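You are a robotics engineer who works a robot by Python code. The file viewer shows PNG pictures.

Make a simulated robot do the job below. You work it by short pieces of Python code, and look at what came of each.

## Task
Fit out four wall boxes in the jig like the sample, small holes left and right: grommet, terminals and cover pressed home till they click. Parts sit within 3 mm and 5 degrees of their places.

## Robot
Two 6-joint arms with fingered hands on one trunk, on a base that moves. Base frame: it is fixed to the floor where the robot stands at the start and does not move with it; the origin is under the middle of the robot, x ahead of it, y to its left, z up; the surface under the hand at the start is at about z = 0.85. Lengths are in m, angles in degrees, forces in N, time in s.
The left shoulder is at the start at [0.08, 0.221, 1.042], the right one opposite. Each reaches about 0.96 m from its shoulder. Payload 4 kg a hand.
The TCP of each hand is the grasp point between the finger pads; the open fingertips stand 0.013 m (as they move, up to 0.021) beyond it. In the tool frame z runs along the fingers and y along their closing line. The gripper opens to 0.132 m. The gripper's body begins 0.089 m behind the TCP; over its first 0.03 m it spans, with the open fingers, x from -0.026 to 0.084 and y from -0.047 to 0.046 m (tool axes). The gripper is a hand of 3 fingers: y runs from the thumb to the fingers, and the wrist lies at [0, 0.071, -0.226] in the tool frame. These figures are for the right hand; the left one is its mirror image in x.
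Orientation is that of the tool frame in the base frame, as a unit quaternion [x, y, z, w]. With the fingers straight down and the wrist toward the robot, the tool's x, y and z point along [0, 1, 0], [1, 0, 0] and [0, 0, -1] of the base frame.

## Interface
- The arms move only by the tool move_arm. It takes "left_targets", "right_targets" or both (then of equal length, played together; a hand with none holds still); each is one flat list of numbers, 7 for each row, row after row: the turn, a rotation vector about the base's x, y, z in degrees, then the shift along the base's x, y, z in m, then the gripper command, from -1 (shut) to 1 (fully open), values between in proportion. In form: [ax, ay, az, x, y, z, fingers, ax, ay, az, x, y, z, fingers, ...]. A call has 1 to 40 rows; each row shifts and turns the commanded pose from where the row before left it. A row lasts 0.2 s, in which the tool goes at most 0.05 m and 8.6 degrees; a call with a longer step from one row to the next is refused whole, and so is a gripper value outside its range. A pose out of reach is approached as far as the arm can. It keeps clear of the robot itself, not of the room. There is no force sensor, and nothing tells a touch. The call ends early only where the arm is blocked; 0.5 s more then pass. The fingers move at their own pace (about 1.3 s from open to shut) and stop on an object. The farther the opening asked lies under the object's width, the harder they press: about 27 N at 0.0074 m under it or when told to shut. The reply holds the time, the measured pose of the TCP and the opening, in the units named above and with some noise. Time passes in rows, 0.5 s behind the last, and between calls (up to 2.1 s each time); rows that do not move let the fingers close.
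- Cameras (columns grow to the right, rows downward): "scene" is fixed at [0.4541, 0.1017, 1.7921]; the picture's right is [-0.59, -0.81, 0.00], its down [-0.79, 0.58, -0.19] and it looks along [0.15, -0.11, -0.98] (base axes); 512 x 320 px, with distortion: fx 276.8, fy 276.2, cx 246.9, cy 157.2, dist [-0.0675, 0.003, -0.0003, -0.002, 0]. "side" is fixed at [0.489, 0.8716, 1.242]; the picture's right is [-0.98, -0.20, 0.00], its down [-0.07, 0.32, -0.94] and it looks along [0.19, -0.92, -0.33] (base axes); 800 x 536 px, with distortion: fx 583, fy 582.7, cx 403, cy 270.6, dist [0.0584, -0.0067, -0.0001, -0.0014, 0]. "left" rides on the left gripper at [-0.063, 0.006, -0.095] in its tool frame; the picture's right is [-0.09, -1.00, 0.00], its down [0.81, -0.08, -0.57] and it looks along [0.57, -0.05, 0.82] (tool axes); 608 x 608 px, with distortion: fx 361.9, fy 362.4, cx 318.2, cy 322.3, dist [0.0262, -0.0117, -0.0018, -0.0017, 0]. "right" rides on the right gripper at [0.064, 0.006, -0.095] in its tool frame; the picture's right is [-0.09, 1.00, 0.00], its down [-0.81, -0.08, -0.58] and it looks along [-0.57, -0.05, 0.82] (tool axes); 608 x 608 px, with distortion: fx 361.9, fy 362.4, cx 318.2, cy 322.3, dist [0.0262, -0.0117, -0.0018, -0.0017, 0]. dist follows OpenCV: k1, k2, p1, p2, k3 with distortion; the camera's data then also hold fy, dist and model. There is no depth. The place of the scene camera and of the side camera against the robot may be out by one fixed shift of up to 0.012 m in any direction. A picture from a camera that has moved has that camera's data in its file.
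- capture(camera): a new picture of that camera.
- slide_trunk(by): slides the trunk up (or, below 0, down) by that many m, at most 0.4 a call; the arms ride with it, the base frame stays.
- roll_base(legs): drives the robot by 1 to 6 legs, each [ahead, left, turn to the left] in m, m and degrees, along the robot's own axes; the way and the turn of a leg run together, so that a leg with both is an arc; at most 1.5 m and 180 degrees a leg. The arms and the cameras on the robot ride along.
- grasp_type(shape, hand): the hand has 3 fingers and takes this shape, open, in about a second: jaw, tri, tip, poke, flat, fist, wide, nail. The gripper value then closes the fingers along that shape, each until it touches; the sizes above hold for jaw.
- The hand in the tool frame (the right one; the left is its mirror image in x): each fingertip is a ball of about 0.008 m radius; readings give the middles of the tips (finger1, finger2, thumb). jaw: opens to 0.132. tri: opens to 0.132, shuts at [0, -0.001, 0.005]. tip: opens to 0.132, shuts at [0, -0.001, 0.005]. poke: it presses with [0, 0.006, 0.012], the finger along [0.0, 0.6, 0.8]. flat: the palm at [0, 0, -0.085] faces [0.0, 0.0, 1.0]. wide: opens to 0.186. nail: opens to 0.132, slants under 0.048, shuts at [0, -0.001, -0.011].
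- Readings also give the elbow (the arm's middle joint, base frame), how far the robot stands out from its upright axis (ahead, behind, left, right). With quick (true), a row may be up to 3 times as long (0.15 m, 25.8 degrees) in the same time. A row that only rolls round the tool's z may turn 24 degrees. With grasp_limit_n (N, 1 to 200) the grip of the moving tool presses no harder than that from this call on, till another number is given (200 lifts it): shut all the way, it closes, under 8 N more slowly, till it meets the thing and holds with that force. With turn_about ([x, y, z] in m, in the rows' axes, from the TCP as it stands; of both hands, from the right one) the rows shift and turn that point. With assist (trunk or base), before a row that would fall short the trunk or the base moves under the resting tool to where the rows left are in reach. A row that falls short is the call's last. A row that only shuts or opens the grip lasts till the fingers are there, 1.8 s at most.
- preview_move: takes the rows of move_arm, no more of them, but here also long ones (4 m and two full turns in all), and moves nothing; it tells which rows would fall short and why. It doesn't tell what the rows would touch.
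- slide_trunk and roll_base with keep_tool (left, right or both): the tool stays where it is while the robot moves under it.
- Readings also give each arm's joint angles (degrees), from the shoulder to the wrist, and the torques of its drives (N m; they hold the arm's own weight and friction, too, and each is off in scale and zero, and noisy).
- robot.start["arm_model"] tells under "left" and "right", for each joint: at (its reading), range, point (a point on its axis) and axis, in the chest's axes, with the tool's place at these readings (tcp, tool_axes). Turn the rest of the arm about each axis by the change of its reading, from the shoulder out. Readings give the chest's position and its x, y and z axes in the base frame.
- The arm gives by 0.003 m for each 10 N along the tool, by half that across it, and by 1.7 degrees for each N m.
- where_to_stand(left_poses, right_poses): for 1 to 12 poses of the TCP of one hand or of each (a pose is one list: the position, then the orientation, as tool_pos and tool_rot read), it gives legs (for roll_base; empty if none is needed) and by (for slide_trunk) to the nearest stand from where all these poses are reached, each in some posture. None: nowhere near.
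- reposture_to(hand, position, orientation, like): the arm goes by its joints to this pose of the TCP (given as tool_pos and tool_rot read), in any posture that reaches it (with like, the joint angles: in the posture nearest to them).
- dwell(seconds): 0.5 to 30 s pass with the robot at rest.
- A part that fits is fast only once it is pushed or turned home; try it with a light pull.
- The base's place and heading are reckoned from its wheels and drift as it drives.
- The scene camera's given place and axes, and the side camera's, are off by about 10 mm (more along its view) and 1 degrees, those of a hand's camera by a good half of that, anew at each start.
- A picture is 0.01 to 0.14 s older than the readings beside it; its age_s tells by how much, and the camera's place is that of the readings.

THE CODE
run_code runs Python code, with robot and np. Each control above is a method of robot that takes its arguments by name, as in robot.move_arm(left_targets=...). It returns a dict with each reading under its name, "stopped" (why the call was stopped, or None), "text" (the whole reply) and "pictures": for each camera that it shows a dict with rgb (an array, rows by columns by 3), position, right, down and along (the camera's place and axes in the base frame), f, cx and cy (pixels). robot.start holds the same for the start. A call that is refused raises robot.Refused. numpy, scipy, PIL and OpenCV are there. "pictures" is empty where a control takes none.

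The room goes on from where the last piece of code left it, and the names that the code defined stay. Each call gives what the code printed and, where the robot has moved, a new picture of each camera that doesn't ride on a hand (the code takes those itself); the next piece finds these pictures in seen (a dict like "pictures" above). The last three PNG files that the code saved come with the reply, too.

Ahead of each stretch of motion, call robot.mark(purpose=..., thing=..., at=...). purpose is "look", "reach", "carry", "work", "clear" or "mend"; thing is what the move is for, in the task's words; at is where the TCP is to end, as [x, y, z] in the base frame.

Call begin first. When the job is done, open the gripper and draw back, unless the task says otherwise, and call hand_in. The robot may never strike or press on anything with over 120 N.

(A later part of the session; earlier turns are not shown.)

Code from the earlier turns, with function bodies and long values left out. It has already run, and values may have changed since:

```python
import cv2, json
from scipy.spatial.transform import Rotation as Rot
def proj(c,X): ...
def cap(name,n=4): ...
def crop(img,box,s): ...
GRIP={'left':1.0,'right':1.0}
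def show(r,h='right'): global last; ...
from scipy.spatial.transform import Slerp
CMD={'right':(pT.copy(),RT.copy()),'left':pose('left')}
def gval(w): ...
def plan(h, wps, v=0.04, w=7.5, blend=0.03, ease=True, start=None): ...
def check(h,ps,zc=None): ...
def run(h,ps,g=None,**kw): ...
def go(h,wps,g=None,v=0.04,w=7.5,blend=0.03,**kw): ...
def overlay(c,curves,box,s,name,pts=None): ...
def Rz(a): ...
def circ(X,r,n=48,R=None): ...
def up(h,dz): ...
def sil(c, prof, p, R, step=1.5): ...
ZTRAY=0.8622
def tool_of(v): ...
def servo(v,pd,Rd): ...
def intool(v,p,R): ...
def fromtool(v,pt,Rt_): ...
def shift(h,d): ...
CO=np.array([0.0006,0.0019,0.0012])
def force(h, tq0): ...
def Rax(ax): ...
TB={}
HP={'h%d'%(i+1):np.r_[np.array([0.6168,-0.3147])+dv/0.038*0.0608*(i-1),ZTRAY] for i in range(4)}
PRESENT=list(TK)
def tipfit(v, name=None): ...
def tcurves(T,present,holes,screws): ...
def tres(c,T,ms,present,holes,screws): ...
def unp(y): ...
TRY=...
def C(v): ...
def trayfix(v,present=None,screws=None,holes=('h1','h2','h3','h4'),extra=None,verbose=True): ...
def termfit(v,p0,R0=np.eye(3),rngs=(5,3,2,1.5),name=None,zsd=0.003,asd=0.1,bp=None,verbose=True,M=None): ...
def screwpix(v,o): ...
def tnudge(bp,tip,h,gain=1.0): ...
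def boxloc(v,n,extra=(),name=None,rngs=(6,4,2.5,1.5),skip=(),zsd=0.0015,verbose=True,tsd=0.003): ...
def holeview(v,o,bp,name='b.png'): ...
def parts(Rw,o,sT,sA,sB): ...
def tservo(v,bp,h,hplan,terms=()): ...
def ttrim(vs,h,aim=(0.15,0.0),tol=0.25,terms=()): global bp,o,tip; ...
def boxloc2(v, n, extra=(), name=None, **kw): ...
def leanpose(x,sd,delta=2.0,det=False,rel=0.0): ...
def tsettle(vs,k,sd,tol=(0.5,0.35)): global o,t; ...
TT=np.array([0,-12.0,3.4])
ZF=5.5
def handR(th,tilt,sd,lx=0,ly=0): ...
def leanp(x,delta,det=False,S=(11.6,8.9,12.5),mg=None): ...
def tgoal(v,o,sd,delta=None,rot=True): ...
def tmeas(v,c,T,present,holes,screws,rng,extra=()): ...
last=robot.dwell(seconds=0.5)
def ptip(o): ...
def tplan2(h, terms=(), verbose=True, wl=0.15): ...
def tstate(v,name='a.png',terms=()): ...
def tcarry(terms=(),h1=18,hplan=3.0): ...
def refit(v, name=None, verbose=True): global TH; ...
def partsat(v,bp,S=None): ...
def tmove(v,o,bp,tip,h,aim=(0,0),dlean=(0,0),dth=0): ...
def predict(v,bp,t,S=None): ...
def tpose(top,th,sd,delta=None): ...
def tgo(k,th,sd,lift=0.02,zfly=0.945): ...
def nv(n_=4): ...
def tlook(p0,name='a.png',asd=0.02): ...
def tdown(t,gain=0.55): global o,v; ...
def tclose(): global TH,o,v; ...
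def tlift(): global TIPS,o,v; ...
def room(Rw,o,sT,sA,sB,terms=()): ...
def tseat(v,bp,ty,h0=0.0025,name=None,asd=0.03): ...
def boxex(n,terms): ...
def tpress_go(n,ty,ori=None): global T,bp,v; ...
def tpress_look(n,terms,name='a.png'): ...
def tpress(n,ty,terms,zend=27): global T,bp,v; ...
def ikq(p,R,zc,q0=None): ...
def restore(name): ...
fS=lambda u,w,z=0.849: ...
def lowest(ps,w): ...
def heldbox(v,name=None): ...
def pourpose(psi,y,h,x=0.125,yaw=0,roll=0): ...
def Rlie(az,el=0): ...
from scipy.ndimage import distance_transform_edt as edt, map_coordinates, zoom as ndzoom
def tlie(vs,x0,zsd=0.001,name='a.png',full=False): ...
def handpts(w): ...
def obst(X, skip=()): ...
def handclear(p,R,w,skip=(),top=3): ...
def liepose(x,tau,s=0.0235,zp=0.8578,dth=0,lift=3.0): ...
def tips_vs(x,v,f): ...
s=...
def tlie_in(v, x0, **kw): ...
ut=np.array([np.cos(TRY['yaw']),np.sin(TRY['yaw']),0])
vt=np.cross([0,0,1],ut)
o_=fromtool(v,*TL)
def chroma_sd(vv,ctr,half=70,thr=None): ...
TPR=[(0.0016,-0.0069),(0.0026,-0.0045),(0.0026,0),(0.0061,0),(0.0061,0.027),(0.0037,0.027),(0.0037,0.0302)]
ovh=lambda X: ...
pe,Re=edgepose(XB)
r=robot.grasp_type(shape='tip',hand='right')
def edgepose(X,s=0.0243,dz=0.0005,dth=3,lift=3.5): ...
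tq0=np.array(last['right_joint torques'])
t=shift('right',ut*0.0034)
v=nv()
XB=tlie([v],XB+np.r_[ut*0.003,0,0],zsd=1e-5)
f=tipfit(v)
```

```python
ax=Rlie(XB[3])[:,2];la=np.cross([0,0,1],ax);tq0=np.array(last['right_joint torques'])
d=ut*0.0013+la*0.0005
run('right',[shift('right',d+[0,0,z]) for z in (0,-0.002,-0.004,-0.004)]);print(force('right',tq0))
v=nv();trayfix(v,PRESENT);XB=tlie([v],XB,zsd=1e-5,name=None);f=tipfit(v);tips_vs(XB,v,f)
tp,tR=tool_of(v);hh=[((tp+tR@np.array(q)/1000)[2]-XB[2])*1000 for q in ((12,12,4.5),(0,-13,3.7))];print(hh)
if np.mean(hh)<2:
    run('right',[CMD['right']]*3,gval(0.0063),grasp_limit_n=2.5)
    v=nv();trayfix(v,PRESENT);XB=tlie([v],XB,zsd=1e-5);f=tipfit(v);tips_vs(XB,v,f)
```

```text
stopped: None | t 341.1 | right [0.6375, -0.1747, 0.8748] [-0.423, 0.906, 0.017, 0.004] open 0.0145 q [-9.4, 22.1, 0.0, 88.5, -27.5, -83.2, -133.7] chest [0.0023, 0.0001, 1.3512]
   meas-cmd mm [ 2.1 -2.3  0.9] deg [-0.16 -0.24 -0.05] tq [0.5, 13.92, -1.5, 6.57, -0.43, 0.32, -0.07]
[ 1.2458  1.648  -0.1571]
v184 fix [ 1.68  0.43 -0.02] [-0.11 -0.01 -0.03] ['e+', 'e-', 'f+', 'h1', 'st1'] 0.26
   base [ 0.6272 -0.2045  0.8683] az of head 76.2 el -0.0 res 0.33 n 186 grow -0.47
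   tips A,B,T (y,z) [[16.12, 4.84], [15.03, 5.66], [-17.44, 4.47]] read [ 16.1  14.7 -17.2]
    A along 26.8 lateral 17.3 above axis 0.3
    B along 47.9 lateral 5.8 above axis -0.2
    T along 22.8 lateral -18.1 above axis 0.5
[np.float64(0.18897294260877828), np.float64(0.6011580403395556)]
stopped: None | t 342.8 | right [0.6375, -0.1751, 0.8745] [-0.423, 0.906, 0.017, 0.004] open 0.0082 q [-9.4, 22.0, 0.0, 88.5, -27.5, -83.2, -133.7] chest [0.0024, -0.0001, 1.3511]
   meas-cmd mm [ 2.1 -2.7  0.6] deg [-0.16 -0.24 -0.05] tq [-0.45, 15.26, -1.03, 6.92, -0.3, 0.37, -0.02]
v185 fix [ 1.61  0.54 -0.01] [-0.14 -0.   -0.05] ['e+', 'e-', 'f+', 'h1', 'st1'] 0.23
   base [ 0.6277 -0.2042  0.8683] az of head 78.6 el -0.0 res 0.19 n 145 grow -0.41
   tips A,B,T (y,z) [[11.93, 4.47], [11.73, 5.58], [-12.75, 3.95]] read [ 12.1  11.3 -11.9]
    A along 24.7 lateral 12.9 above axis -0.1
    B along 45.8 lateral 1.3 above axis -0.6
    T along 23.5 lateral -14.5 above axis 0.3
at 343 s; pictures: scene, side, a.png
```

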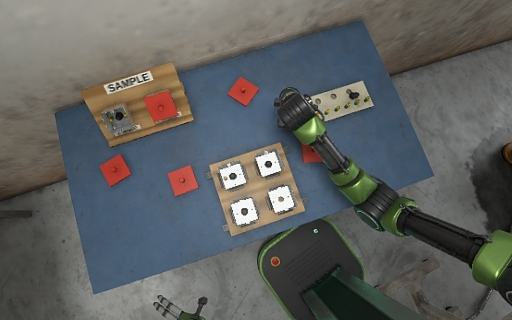

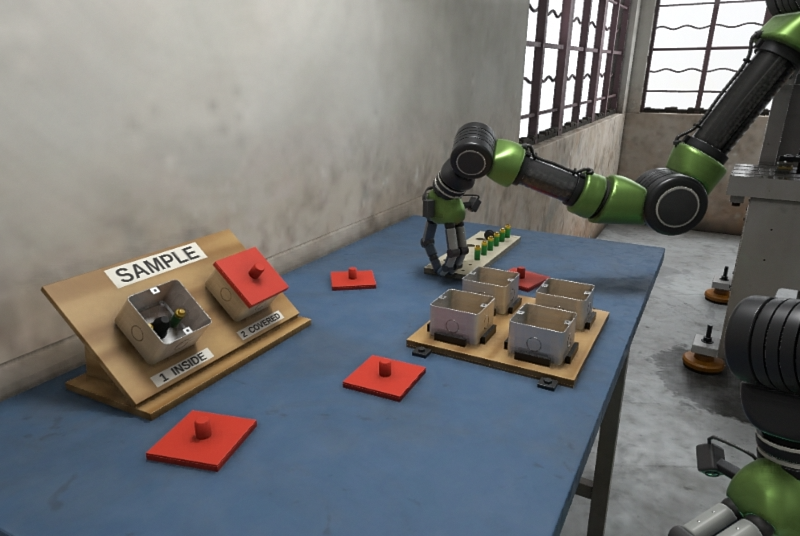

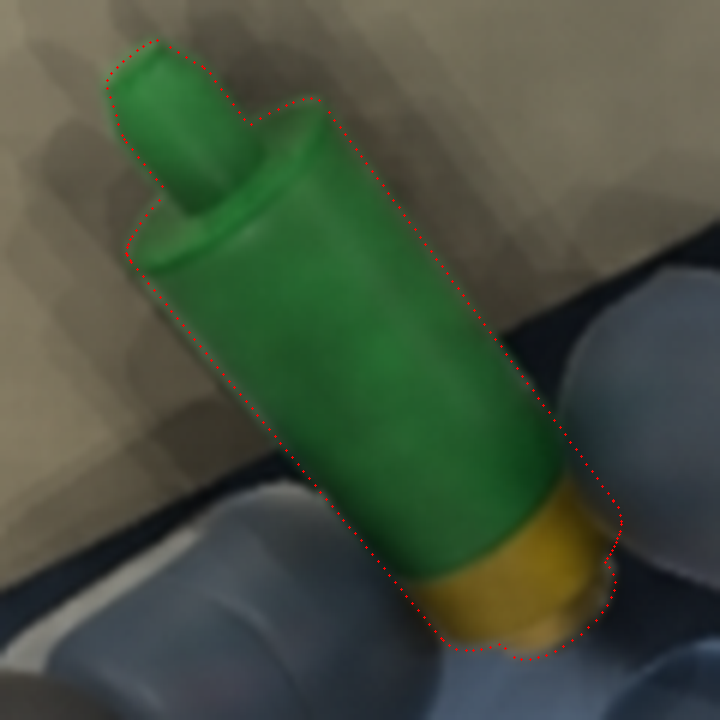

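```python
import inspect
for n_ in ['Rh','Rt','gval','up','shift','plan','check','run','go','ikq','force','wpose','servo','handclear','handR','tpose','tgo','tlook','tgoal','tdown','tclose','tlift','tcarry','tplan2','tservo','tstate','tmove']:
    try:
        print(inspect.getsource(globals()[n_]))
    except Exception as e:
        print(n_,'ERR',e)
```

```text
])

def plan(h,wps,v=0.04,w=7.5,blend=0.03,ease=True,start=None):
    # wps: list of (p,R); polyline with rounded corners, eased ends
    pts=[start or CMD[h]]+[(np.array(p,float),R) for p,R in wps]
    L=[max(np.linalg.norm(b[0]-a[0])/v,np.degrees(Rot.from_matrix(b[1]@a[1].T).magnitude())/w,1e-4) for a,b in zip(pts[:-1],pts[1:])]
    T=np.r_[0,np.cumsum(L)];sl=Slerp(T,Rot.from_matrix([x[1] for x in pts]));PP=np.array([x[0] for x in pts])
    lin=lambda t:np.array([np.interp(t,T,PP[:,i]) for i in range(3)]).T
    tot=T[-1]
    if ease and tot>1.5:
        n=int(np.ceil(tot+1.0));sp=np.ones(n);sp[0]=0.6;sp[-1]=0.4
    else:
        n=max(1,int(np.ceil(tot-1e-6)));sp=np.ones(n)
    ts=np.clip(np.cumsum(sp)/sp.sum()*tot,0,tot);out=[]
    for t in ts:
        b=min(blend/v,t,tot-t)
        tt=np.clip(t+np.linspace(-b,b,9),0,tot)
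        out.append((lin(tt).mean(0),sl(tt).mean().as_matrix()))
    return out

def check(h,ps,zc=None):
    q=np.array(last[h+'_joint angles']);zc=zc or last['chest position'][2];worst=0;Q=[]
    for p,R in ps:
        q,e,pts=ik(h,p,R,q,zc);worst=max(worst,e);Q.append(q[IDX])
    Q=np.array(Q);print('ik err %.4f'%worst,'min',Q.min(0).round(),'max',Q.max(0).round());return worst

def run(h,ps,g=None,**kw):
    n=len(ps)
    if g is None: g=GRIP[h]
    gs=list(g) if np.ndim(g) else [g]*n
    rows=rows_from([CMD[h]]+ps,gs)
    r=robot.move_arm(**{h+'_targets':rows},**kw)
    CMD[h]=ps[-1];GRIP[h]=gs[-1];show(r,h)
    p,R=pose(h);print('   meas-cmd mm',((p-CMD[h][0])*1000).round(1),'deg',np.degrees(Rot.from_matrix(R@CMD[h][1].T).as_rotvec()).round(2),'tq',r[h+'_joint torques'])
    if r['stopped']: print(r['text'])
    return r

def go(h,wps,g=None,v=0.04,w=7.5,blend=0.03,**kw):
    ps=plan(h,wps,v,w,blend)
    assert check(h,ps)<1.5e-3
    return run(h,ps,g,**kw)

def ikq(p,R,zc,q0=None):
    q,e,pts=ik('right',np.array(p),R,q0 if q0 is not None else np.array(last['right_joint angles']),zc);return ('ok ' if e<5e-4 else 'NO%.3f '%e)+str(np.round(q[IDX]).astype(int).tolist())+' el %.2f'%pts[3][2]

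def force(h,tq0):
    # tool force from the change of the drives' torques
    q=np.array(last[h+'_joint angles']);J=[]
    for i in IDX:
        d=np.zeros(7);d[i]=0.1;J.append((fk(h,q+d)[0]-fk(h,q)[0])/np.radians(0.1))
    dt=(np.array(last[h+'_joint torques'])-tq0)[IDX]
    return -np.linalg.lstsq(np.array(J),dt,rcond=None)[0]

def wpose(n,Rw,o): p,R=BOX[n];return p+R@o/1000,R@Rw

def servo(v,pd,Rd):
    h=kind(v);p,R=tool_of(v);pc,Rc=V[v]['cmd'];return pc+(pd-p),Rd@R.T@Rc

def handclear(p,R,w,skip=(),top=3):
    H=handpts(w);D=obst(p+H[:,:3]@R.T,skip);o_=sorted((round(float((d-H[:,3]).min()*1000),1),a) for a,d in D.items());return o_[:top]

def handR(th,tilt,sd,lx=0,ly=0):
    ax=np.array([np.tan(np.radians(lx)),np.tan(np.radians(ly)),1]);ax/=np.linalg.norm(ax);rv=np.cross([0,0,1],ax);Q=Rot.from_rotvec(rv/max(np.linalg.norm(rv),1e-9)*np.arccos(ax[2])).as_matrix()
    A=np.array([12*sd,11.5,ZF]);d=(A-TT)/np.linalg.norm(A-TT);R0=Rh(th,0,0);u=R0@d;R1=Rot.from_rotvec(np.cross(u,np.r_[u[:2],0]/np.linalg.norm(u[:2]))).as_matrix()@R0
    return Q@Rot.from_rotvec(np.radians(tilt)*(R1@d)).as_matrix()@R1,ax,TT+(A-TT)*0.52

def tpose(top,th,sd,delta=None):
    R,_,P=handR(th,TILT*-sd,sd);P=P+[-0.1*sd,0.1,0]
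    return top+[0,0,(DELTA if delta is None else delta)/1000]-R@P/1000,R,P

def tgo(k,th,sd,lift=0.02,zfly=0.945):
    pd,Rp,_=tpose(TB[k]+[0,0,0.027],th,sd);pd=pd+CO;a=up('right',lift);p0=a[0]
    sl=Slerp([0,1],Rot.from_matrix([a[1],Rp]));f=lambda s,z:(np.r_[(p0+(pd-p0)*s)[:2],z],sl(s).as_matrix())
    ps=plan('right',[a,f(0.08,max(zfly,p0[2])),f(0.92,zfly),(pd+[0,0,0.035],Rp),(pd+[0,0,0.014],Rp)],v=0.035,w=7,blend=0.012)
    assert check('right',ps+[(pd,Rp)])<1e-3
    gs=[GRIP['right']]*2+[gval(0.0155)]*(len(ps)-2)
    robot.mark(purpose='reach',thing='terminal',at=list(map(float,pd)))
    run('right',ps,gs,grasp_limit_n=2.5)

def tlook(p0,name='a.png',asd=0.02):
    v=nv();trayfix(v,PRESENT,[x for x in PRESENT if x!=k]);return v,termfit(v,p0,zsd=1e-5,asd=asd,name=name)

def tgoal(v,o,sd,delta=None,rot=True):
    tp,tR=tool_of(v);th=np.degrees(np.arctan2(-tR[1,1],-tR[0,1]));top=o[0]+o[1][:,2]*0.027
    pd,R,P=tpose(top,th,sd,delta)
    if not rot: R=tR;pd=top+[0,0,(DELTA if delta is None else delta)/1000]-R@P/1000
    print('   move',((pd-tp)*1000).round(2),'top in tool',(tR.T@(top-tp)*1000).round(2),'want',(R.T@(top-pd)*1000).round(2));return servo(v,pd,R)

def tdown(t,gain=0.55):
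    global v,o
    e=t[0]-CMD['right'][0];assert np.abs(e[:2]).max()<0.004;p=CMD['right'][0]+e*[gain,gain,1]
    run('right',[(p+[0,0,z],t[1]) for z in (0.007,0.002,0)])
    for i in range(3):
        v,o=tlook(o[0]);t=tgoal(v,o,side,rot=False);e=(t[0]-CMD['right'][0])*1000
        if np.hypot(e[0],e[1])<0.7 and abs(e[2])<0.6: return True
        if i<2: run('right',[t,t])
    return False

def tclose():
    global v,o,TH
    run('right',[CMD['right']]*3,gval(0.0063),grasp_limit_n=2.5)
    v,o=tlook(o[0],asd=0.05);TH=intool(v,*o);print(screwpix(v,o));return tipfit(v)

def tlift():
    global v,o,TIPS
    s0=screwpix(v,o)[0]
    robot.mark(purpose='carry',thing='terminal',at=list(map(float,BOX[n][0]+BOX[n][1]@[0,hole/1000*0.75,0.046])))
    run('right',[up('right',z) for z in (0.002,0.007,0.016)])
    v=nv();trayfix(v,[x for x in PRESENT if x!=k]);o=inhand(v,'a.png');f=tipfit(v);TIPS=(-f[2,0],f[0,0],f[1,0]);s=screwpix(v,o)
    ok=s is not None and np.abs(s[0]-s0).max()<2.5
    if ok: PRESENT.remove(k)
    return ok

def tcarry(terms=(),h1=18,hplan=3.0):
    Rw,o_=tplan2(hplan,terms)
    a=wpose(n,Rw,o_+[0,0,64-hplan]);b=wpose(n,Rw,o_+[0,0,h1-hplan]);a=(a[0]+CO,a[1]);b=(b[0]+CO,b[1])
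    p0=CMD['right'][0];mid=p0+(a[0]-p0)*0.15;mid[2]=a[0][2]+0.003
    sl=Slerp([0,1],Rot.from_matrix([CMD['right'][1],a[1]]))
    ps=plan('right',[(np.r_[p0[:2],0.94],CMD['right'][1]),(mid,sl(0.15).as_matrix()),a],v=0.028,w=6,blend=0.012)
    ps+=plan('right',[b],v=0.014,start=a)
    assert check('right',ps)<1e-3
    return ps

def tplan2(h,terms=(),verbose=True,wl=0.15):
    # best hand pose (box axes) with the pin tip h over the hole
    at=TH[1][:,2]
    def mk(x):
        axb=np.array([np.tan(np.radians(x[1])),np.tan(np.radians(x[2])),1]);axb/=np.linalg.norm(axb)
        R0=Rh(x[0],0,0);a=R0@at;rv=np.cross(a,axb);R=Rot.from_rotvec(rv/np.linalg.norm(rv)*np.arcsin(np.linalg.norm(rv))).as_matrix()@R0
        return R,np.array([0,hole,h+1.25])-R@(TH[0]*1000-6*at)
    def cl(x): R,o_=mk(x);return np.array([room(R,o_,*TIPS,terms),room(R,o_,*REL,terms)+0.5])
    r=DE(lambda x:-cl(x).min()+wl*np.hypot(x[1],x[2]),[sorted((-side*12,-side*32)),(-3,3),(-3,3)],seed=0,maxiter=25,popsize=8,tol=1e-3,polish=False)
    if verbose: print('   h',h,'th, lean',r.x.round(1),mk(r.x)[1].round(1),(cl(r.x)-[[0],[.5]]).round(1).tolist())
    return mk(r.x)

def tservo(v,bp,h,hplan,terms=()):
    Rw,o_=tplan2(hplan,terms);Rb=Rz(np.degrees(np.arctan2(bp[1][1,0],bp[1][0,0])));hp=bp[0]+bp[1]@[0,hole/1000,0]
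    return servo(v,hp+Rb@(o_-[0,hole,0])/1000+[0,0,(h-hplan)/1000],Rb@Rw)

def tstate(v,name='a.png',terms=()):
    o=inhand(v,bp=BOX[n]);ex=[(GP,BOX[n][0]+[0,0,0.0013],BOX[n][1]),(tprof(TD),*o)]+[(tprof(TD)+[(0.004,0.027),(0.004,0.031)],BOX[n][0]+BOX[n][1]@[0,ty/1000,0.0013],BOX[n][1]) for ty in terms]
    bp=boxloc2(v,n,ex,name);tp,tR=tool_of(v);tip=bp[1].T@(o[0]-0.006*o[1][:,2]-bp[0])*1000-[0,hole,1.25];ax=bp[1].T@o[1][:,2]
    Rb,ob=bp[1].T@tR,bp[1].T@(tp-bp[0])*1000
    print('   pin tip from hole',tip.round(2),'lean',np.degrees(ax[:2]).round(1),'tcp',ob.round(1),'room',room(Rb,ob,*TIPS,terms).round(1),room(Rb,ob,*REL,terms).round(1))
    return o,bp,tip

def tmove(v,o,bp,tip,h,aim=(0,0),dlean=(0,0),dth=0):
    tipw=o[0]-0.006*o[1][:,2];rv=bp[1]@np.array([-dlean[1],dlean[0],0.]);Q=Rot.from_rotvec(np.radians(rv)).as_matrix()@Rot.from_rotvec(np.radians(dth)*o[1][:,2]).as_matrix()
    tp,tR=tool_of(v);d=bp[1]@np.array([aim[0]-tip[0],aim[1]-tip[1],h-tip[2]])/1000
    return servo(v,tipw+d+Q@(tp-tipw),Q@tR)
at 343 s; pictures: none, as the robot has not moved
```

```python
v=nv();print(v)
from PIL import Image
Image.fromarray(C(v)['rgb']).resize((1216,1216),Image.LANCZOS).save('a.png')
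print(CMD['right'],GRIP,XB)
print(last['right_joint angles'],last['chest position'],last['right_fingertips'])
print({k_:np.round(TB[k_],4) for k_ in TB},HP,ut,vt)
s=robot.capture(camera='side')['pictures']['side'];Image.fromarray(s['rgb']).resize((1600,1072),Image.LANCZOS).save('b.png')
```

```text
v186
Traceback (most recent call last):
  File "code251", line 3, in <module>
    Image.fromarray(C(v)['rgb']).resize((1216,1216),Image.LANCZOS).save('a.png')
    ~~~~~~~~~~~~~~~^^^^^^^^^^^^^
TypeError: Cannot handle this data type: (1, 1, 3), <f4
at 343 s; pictures: none, as the robot has not moved
```

```python
crop(C(v)['rgb'],(0,0,608,608),2).save('a.png')
print(CMD['right'],GRIP,XB)
print(last['right_joint angles'],last['chest position'],last['right_fingertips'])
print({k_:np.round(TB[k_],4) for k_ in TB},HP,ut,vt)
s=robot.capture(camera='side')['pictures']['side'];Image.fromarray(s['rgb']).resize((1600,1072),Image.LANCZOS).save('b.png')
s=robot.capture(camera='scene')['pictures']['scene'];Image.fromarray(s['rgb']).resize((1536,960),Image.LANCZOS).save('c.png')
```

```text
(array([ 0.6354, -0.1724,  0.8739]), array([[-0.6416, -0.767 , -0.0114],
       [-0.7667,  0.6409,  0.037 ],
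       [-0.0211,  0.0325, -0.9992]])) {'left': 1.0, 'right': -0.9045454545454545} [ 0.6277 -0.2042  0.8683  1.371  -0.    ]
[-9.4, 22.0, 0.0, 88.5, -27.5, -83.2, -133.7] [0.0024, -0.0001, 1.3511] [[0.0123, 0.0121, 0.0043], [-0.0122, 0.0113, 0.0049], [0.0004, -0.0119, 0.0046]]
{'t1': array([ 0.5988, -0.2014,  0.8622]), 't2': array([ 0.5879, -0.2378,  0.8622]), 't3': array([ 0.5769, -0.2742,  0.8622]), 't4': array([ 0.5659, -0.3106,  0.8622]), 't5': array([ 0.5549, -0.3469,  0.8622]), 't6': array([ 0.5439, -0.3833,  0.8622]), 't7': array([ 0.5329, -0.4197,  0.8622]), 't8': array([ 0.5219, -0.4561,  0.8622])} {'h1': array([ 0.6342, -0.2573,  0.8622]), 'h2': array([ 0.6168, -0.3148,  0.8622]), 'h3': array([ 0.5995, -0.3722,  0.8622]), 'h4': array([ 0.5822, -0.4297,  0.8622])} [0.2891 0.9573 0.    ] [-0.9573  0.2891  0.    ]
at 343 s; pictures: a.png, b.png, c.png
```

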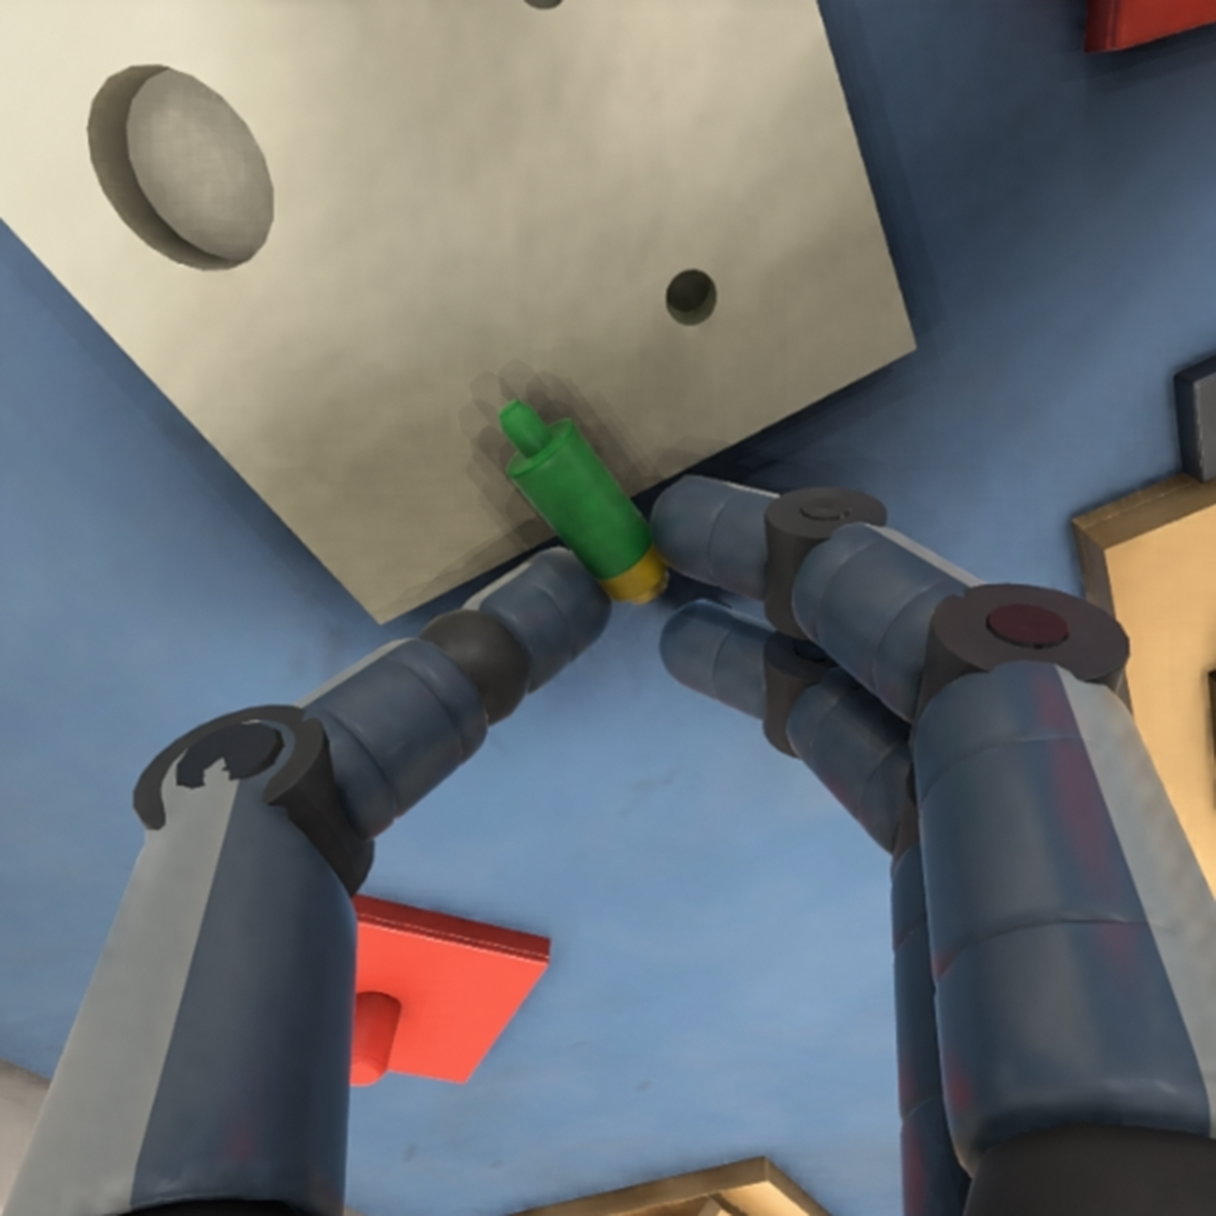

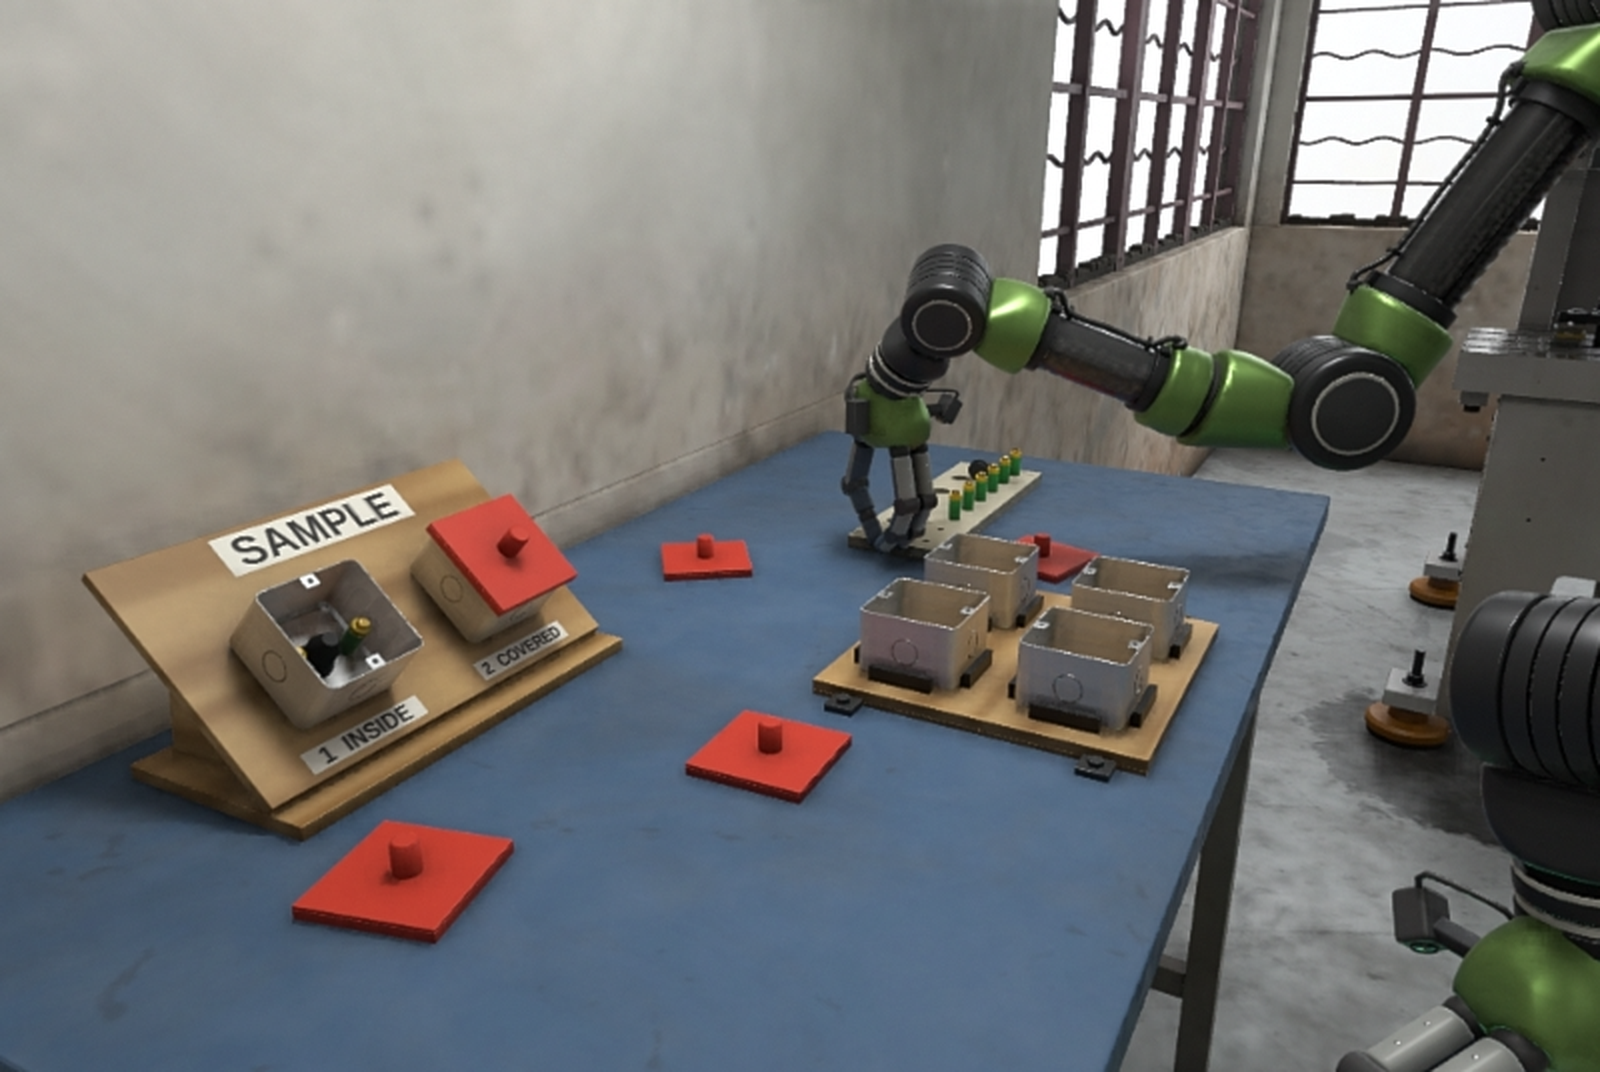

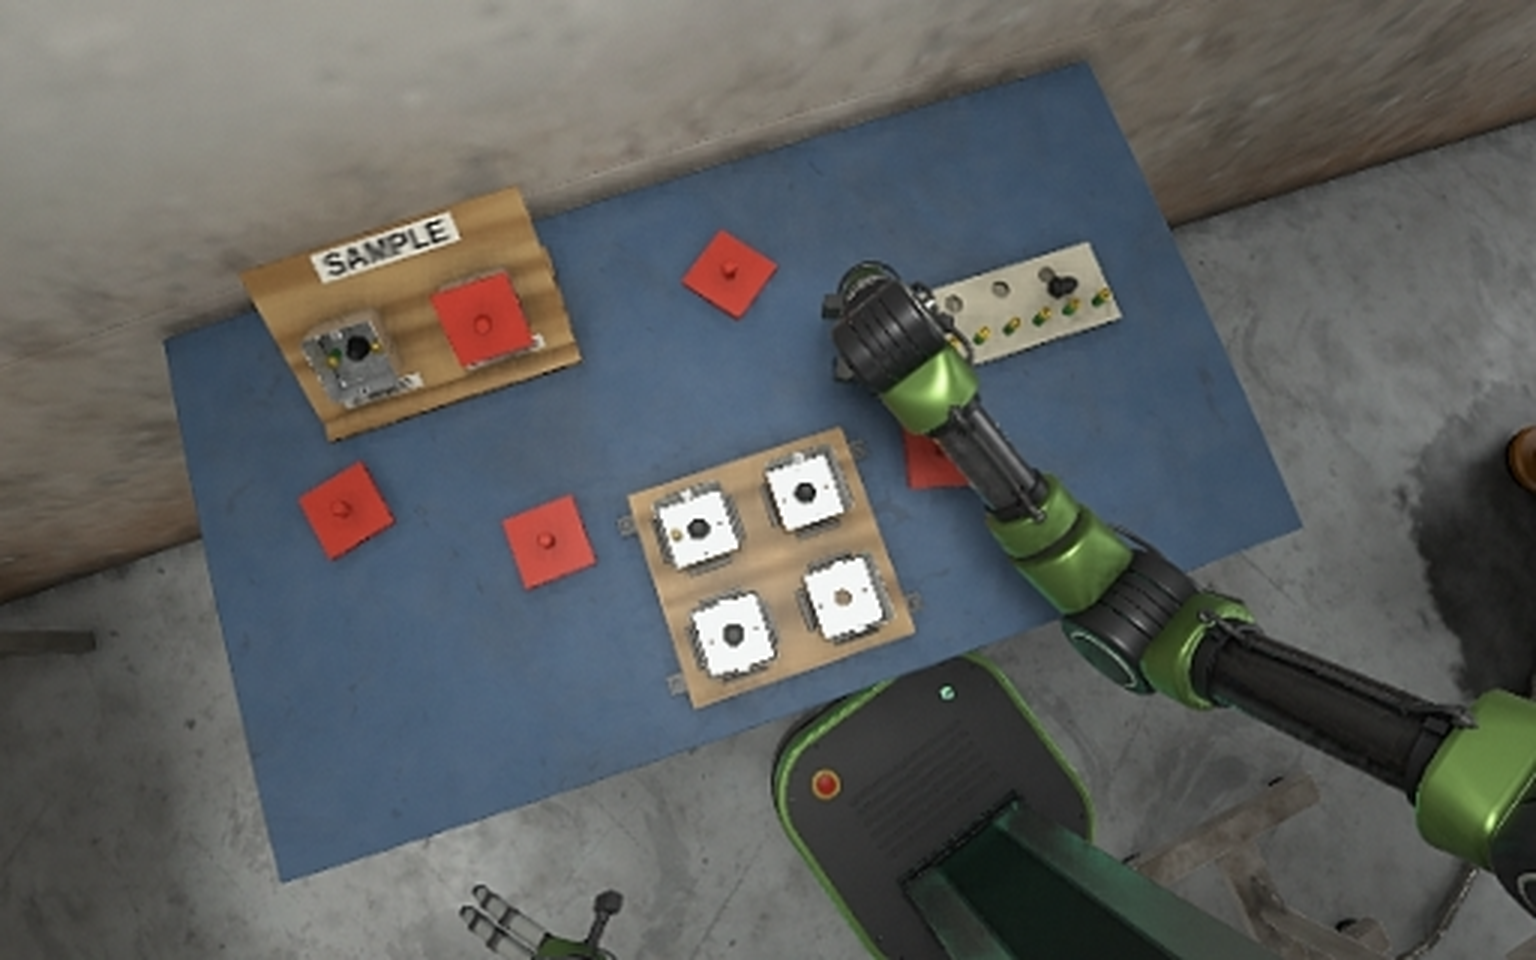

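```python
ax=Rlie(XB[3])[:,2];p0,R0=CMD['right']
pts=[(0,2),(0.3,6),(1.5,11),(4,17),(8,23),(13,28),(18,32),(22,36)]
ps=[(p0-ax*a/1000+[0,0,z/1000],R0) for a,z in pts]
assert check('right',ps)<1e-3
robot.mark(purpose='mend',thing='terminal',at=list(map(float,ps[-1][0])))
run('right',ps)
v=nv();crop(C(v)['rgb'],(180,150,480,450),3.5).save('a.png')
s=cap('side');crop(s['rgb'],(400,220,500,300),10).save('b.png')
```

```text
ik err 0.0000 min [ -10.   22.   88.  -28.  -88. -138.] max [  -7.   23.   94.  -26.  -84. -134.]
stopped: None | t 345.2 | right [0.6332, -0.1966, 0.9089] [-0.423, 0.906, 0.017, 0.004] open 0.0082 q [-7.0, 22.5, 0.0, 93.9, -26.2, -87.5, -138.3] chest [0.0024, -0.0001, 1.3511]
   meas-cmd mm [ 2.2 -2.6 -1. ] deg [-0.16 -0.24 -0.05] tq [-0.56, 14.56, -1.61, 7.18, -0.27, 0.38, -0.09]
at 345 s; pictures: scene, side, a.png, b.png
```

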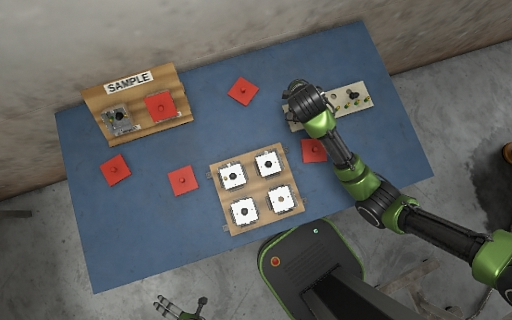

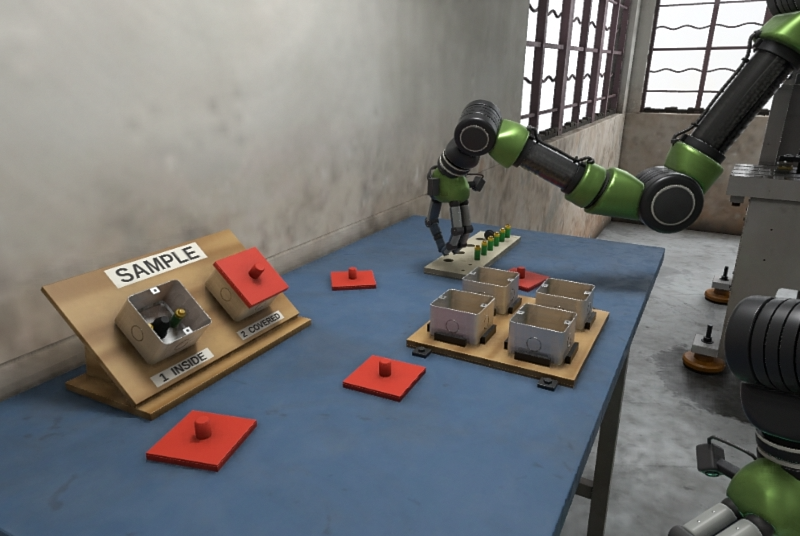

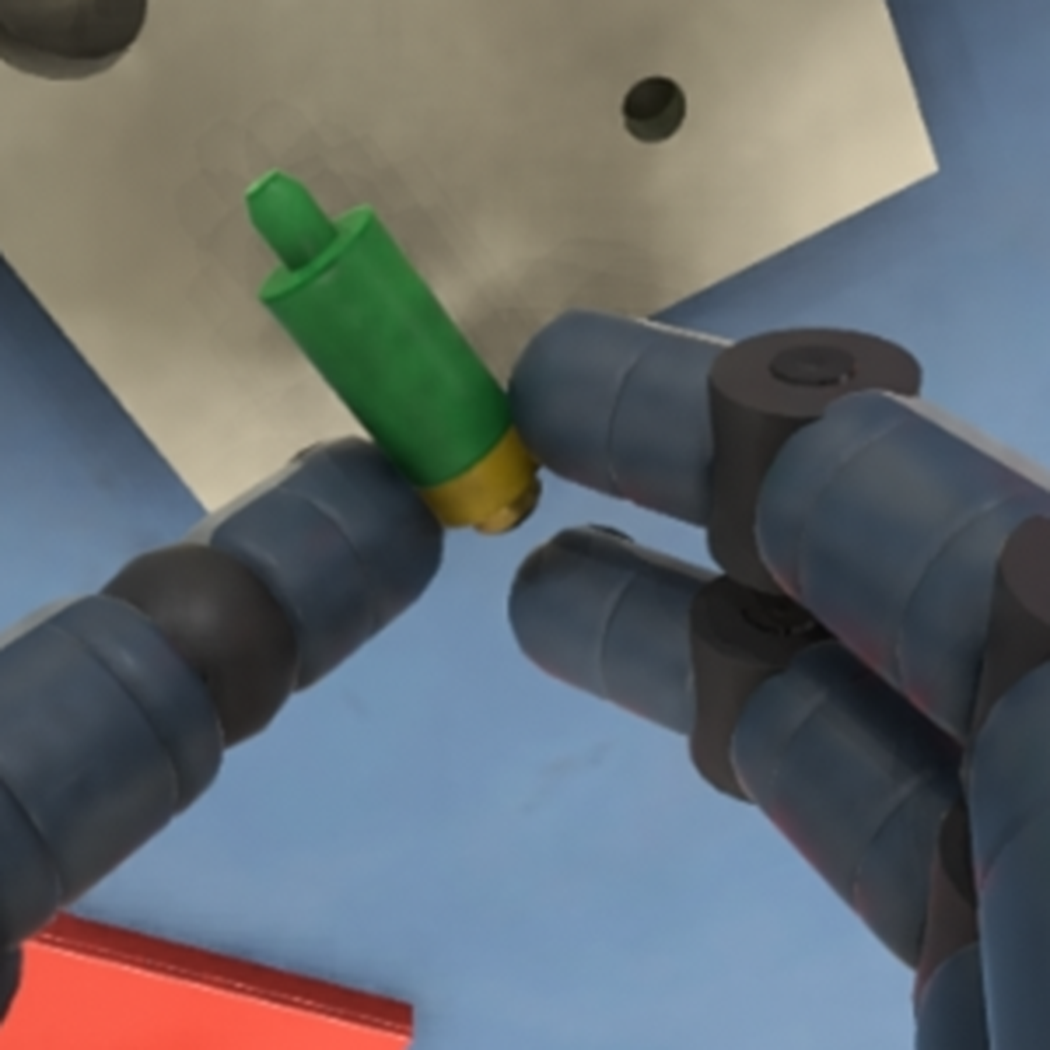

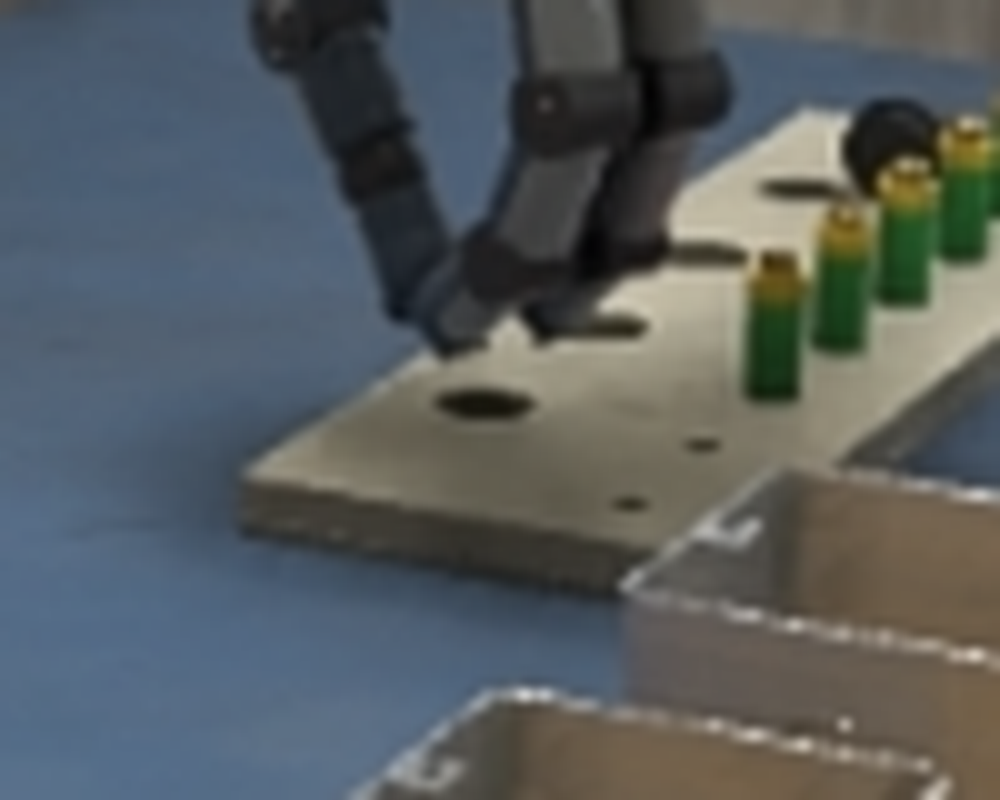

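```python
print(TPR); print(TRY)
v0='v186';x0=tlie([v0],XB,name=None)
T0=intool(v0,x0[:3],Rlie(x0[3],x0[4]));print(T0[0]*1000,T0[1][:,2])
p_,R_=fromtool(v,*T0);a_=R_[:,2]
for el in (0,0.15,0.3):
    head=p_+a_*0.024;az=np.arctan2(a_[1],a_[0]);b_=head-Rlie(az,el)[:,2]*0.024
    x1=tlie([v],np.r_[b_,az,el],zsd=0.003,full=True,name='a.png')
    T1=intool(v,x1[:3],Rlie(x1[3],x1[4]));print('   pinch point in tool',(T1[0]+T1[1][:,2]*0.024)*1000,T1[1][:,2])
f=tipfit(v);print((T0[0]+T0[1][:,2]*0.024)*1000)
```

```text
[(0.0016, -0.0069), (0.0026, -0.0045), (0.0026, 0), (0.0061, 0), (0.0061, 0.027), (0.0037, 0.027), (0.0037, 0.0302)]
{'yaw': np.float64(1.2775105231696693), 'a': 0.155, 'b': 0.05, 'ty': 0.024, 't0': 0.0003, 'tp': 0.038, 'hy': -0.026, 'h0': 0.0, 'hp': 0.06, 'rh': 0.01047, 'rs': 0.00355, 'zs': 0.03033, 'c': array([ 0.5833, -0.336 ])}
   base [ 0.6262 -0.2044  0.8681] az of head 78.7 el -0.0 res 0.24 n 144 grow -0.52
[ 27.4519 -11.2558   3.6574] [-0.8781  0.4772  0.0347]
   base [ 0.6216 -0.2271  0.9053] az of head 78.3 el 0.7 res 0.14 n 151 grow 0.46
   pinch point in tool [6.9838 0.3789 3.4806] [-0.8811  0.4725  0.0217]
   base [ 0.6238 -0.2261  0.8989] az of head 80.1 el 6.4 res 0.17 n 148 grow -0.74
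   pinch point in tool [ 5.3906 -0.2374  7.5737] [-0.8625  0.5001 -0.0773]
   base [ 0.6257 -0.2253  0.8932] az of head 82.4 el 13.7 res 0.23 n 145 grow -1.38
   pinch point in tool [ 4.537  -0.7513 10.2339] [-0.8261  0.5256 -0.2033]
   tips A,B,T (y,z) [[12.21, 4.11], [10.15, 5.38], [-12.22, 3.56]] read [ 12.1   9.9 -12. ]
[6.378  0.1982 4.4904]
at 345 s; pictures: a.png
```

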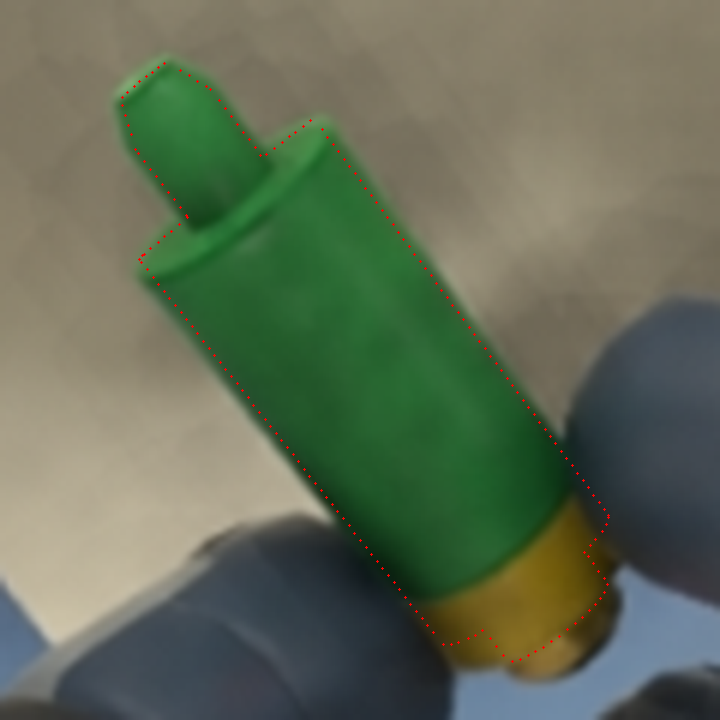

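```python
PIN=np.array([6.6,0.3,4.0])/1000;AT=np.array([-0.88,0.474,0.027]);AT/=np.linalg.norm(AT)   # pinch point, axis (base to head) in the tool
def leanpose(hole_,azd,tilt,lean,tipz):
    # hand leaning by tilt toward azd; terminal leaning by lean the other way (head toward azd+180), pin tip at tipz over the hole
    u=np.array([np.cos(np.radians(azd)),np.sin(np.radians(azd)),0]);z=np.array([0,0,1.]);w=np.cross(z,u)
    e1=-AT;e3=np.array([0,0,-1.]);e3=e3-e1*(e3@e1);e3/=np.linalg.norm(e3);Rt_=np.array([e1,np.cross(e3,e1),e3])
    R=Rot.from_rotvec(w*np.radians(tilt)).as_matrix()@np.array([u,w,z]).T@Rt_
    ax_=-u*np.sin(np.radians(lean))+z*np.cos(np.radians(lean))
    return hole_+[0,0,tipz/1000]+ax_*0.031-R@PIN,R
for hk in ('t1','t2'):
  for azd in (-60,-90,-110,-125,-140,-155,-170,175):
    p,R=leanpose(TB[hk],azd,62,28,-3)
    print(hk,azd,handclear(p,R,0.016,top=4),ikq(p,R,1.351),ikq(p,R,1.54))
```

```text
t1 -60 [(-1.0, 'tray'), (12.2, 'table'), (20.1, 't4'), (25.5, 't3')] NO0.013 [16, 31, 63, 50, -91, -172] el 1.05 NO0.083 [13, 27, 47, 39, -67, -172] el 1.22
t1 -90 [(-3.2, 't4'), (-1.0, 'tray'), (10.1, 't3'), (12.2, 'table')] ok [19, 16, 84, 46, -76, -152] el 1.00 NO0.022 [17, 21, 49, 52, -53, -172] el 1.20
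t1 -110 [(-0.5, 'tray'), (4.5, 't4'), (8.6, 't3'), (12.2, 'table')] ok [17, 6, 97, 35, -64, -133] el 0.98 ok [17, 12, 57, 55, -39, -164] el 1.18
t1 -125 [(10.1, 't3'), (12.2, 'table'), (13.3, 'tray'), (16.1, 't4')] ok [14, 0, 104, 21, -56, -114] el 0.98 ok [14, 5, 66, 41, -28, -140] el 1.17
t1 -140 [(4.0, 't3'), (4.8, 'c3'), (12.2, 'table'), (13.3, 'tray')] ok [8, -4, 109, 2, -53, -90] el 0.97 ok [8, 0, 72, 4, -20, -93] el 1.17
t1 -155 [(-1.5, 'c3'), (2.9, 't3'), (12.2, 'table'), (13.3, 'tray')] ok [0, -7, 111, -20, -56, -63] el 0.97 ok [0, -3, 75, -38, -27, -40] el 1.16
t1 -170 [(-8.0, 'c3'), (8.2, 't3'), (12.2, 'table'), (13.3, 'tray')] ok [-8, -6, 110, -36, -67, -40] el 0.97 ok [-8, -2, 74, -53, -43, -13] el 1.16
t1 175 [(4.2, 'c3'), (12.2, 'table'), (13.3, 'tray'), (20.0, 't3')] ok [-15, -3, 107, -47, -81, -24] el 0.98 ok [-15, 2, 70, -56, -60, 3] el 1.17
t2 -60 [(-1.0, 'tray'), (12.2, 'table'), (13.4, 't3'), (20.1, 't5')] NO0.020 [20, 30, 65, 50, -94, -172] el 1.05 NO0.090 [16, 26, 49, 38, -70, -172] el 1.22
t2 -90 [(-3.2, 't5'), (-1.0, 'tray'), (10.1, 't4'), (12.2, 'table')] ok [23, 17, 83, 48, -79, -155] el 1.00 NO0.028 [21, 20, 51, 50, -56, -172] el 1.20
t2 -110 [(-0.5, 'tray'), (4.5, 't5'), (8.6, 't4'), (12.2, 'table')] ok [22, 7, 96, 38, -67, -137] el 0.98 ok [22, 12, 56, 57, -43, -168] el 1.18
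t2 -125 [(10.1, 't4'), (12.2, 'table'), (12.9, 't3'), (13.3, 'tray')] ok [19, 0, 104, 26, -59, -120] el 0.98 ok [19, 5, 66, 46, -31, -147] el 1.17
t2 -140 [(3.0, 't3'), (4.0, 't4'), (12.2, 'table'), (13.3, 'tray')] ok [14, -5, 109, 8, -53, -97] el 0.97 ok [14, -1, 73, 18, -21, -109] el 1.16
t2 -155 [(-6.6, 't3'), (2.9, 't4'), (8.5, 'c3'), (12.2, 'table')] ok [7, -8, 112, -14, -54, -70] el 0.97 ok [7, -4, 76, -29, -24, -52] el 1.16
t2 -170 [(-9.9, 't3'), (-1.5, 'c3'), (8.2, 't4'), (12.2, 'table')] ok [-2, -8, 112, -33, -63, -46] el 0.97 ok [-2, -4, 76, -51, -39, -18] el 1.16
t2 175 [(-9.2, 't3'), (-8.0, 'c3'), (12.2, 'table'), (13.3, 'tray')] ok [-9, -5, 110, -45, -77, -28] el 0.97 ok [-9, -1, 73, -56, -56, -1] el 1.16
at 345 s; pictures: none, as the robot has not moved
```

```python
AZD=-127;uA=np.array([np.cos(np.radians(AZD)),np.sin(np.radians(AZD)),0])
pA,RA=leanpose(TB['t1']+uA*0.0007,AZD,62,28,7)
p0,R0=CMD['right'];sl=Slerp([0,1],Rot.from_matrix([R0,RA]))
mid=lambda s,z:((p0+(pA+CO-p0)*s)+[0,0,z],sl(s).as_matrix())
ps=plan('right',[mid(0.5,0.012),mid(0.85,0.014),mid(1,0.006),mid(1,0)],v=0.02,w=6.5,blend=0.005)
for p,R in ps: print(handclear(p-CO,R,0.016,top=2),'tip %.1f'%(((p-CO+R@(PIN-AT*0.031))[2]-ZTRAY)*1000))
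for d in (0,0.007,0.014): print(d,handclear(pA+uA*d+[0,0,-0.009],RA,0.016,top=3),handclear(pA+uA*d+[0,0,-0.009],RA,0.026,top=3))
check('right',ps)
```

```text
[(33.4, 'tray'), (46.6, 'table')] tip 41.0
[(34.8, 'tray'), (48.0, 'table')] tip 39.1
[(36.1, 'tray'), (49.3, 'table')] tip 37.3
[(37.4, 'tray'), (50.6, 'table')] tip 35.7
[(38.8, 'tray'), (52.0, 'table')] tip 34.2
[(39.7, 'tray'), (52.9, 'table')] tip 32.5
[(39.3, 'tray'), (49.2, 't4')] tip 29.8
[(39.0, 'tray'), (43.5, 't4')] tip 27.3
[(38.7, 'tray'), (41.2, 't4')] tip 25.2
[(35.0, 't3'), (35.6, 'tray')] tip 20.5
[(22.8, 't3'), (29.3, 'tray')] tip 13.1
[(16.6, 't3'), (22.2, 'table')] tip 7.0
0 [(9.0, 't3'), (13.2, 'table'), (14.3, 'tray')] [(8.8, 't3'), (12.2, 'tray'), (13.2, 'table')]
0.007 [(6.1, 't3'), (13.2, 'table'), (14.3, 'tray')] [(6.0, 't3'), (12.2, 'tray'), (13.2, 'table')]
0.014 [(3.6, 't3'), (13.2, 'table'), (14.3, 'tray')] [(4.0, 't3'), (12.2, 'tray'), (13.2, 'table')]
ik err 0.0000 min [  -6.   -0.   95.  -24.  -87. -136.] max [  13.   22.  109.   19.  -57. -110.]
at 345 s; pictures: none, as the robot has not moved
```

```python
for AZD in (-114,-117,-120,-123):
    uA=np.array([np.cos(np.radians(AZD)),np.sin(np.radians(AZD)),0]);pA,RA=leanpose(TB['t1']+uA*0.0007,AZD,62,28,-2)
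    for d in (0,0.013): print(AZD,d,handclear(pA+uA*d,RA,0.016,top=4),handclear(pA+uA*d,RA,0.026,top=2))
```

```text
-114 0 [(4.8, 'tray'), (11.8, 't4'), (13.0, 't3'), (13.2, 'table')] [(4.8, 'tray'), (11.8, 't4')]
-114 0.013 [(6.1, 'tray'), (10.6, 't4'), (13.2, 'table'), (15.3, 't3')] [(6.1, 'tray'), (10.6, 't4')]
-117 0 [(9.3, 'tray'), (13.2, 'table'), (15.1, 't4'), (16.2, 't3')] [(9.3, 'tray'), (13.2, 'table')]
-117 0.013 [(11.3, 'tray'), (12.2, 't3'), (13.2, 'table'), (13.8, 't4')] [(11.3, 'tray'), (12.8, 't3')]
-120 0 [(13.2, 'table'), (14.0, 'tray'), (14.4, 't3'), (15.4, 't4')] [(12.2, 'tray'), (13.2, 'table')]
-120 0.013 [(9.5, 't3'), (13.2, 'table'), (14.1, 't4'), (14.3, 'tray')] [(9.9, 't3'), (12.2, 'tray')]
-123 0 [(12.0, 't3'), (13.2, 'table'), (14.3, 'tray'), (16.1, 't4')] [(11.9, 't3'), (12.2, 'tray')]
-123 0.013 [(7.1, 't3'), (13.2, 'table'), (14.3, 'tray'), (14.9, 't4')] [(7.4, 't3'), (12.2, 'tray')]
at 345 s; pictures: none, as the robot has not moved
```

```python
AZD=-119;uA=np.array([np.cos(np.radians(AZD)),np.sin(np.radians(AZD)),0])
pA,RA=leanpose(TB['t1']+uA*0.0007,AZD,62,28,7)
p0,R0=CMD['right'];sl=Slerp([0,1],Rot.from_matrix([R0,RA]))
mid=lambda s,z:((p0+(pA+CO-p0)*s)+[0,0,z],sl(s).as_matrix())
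ps=plan('right',[mid(0.5,0.008),mid(0.85,0.010),mid(1,0.004),mid(1,0)],v=0.02,w=6.5,blend=0.005)
assert min(handclear(p-CO,R,0.016,top=1)[0][0] for p,R in ps)>10 and check('right',ps)<1e-3
robot.mark(purpose='mend',thing='terminal',at=list(map(float,ps[-1][0])))
run('right',ps)
v=nv();c=C(v)
pt,Rt_=fromtool(v,PIN-AT*0.024,Rax(AT))
overlay(c,[(sil(c,TPR,pt,Rt_)[:,3:5],'red')]+[(proj(c,circ(TB[q],0.00355,24)),'yellow') for q in ('t1','t2')],np.array([0,0,608,608]),2,'a.png')
s=cap('side');crop(s['rgb'],(410,220,510,300),10).save('b.png')
```

```text
ik err 0.0000 min [  -6.    3.   95.  -23.  -87. -137.] max [  15.   22.  106.   27.  -61. -121.]
stopped: None | t 348.0 | right [0.6101, -0.1925, 0.9043] [-0.24, 0.816, 0.371, 0.373] open 0.0082 q [15.3, 3.2, 0.0, 102.5, 27.3, -60.9, -121.3] chest [0.0017, -0.0, 1.3523]
   meas-cmd mm [ 1.5 -2.5 -0.3] deg [0.   0.15 0.17] tq [0.2, 9.63, -1.45, 7.06, 0.7, 0.65, 0.07]
at 348 s; pictures: scene, side, a.png, b.png
```

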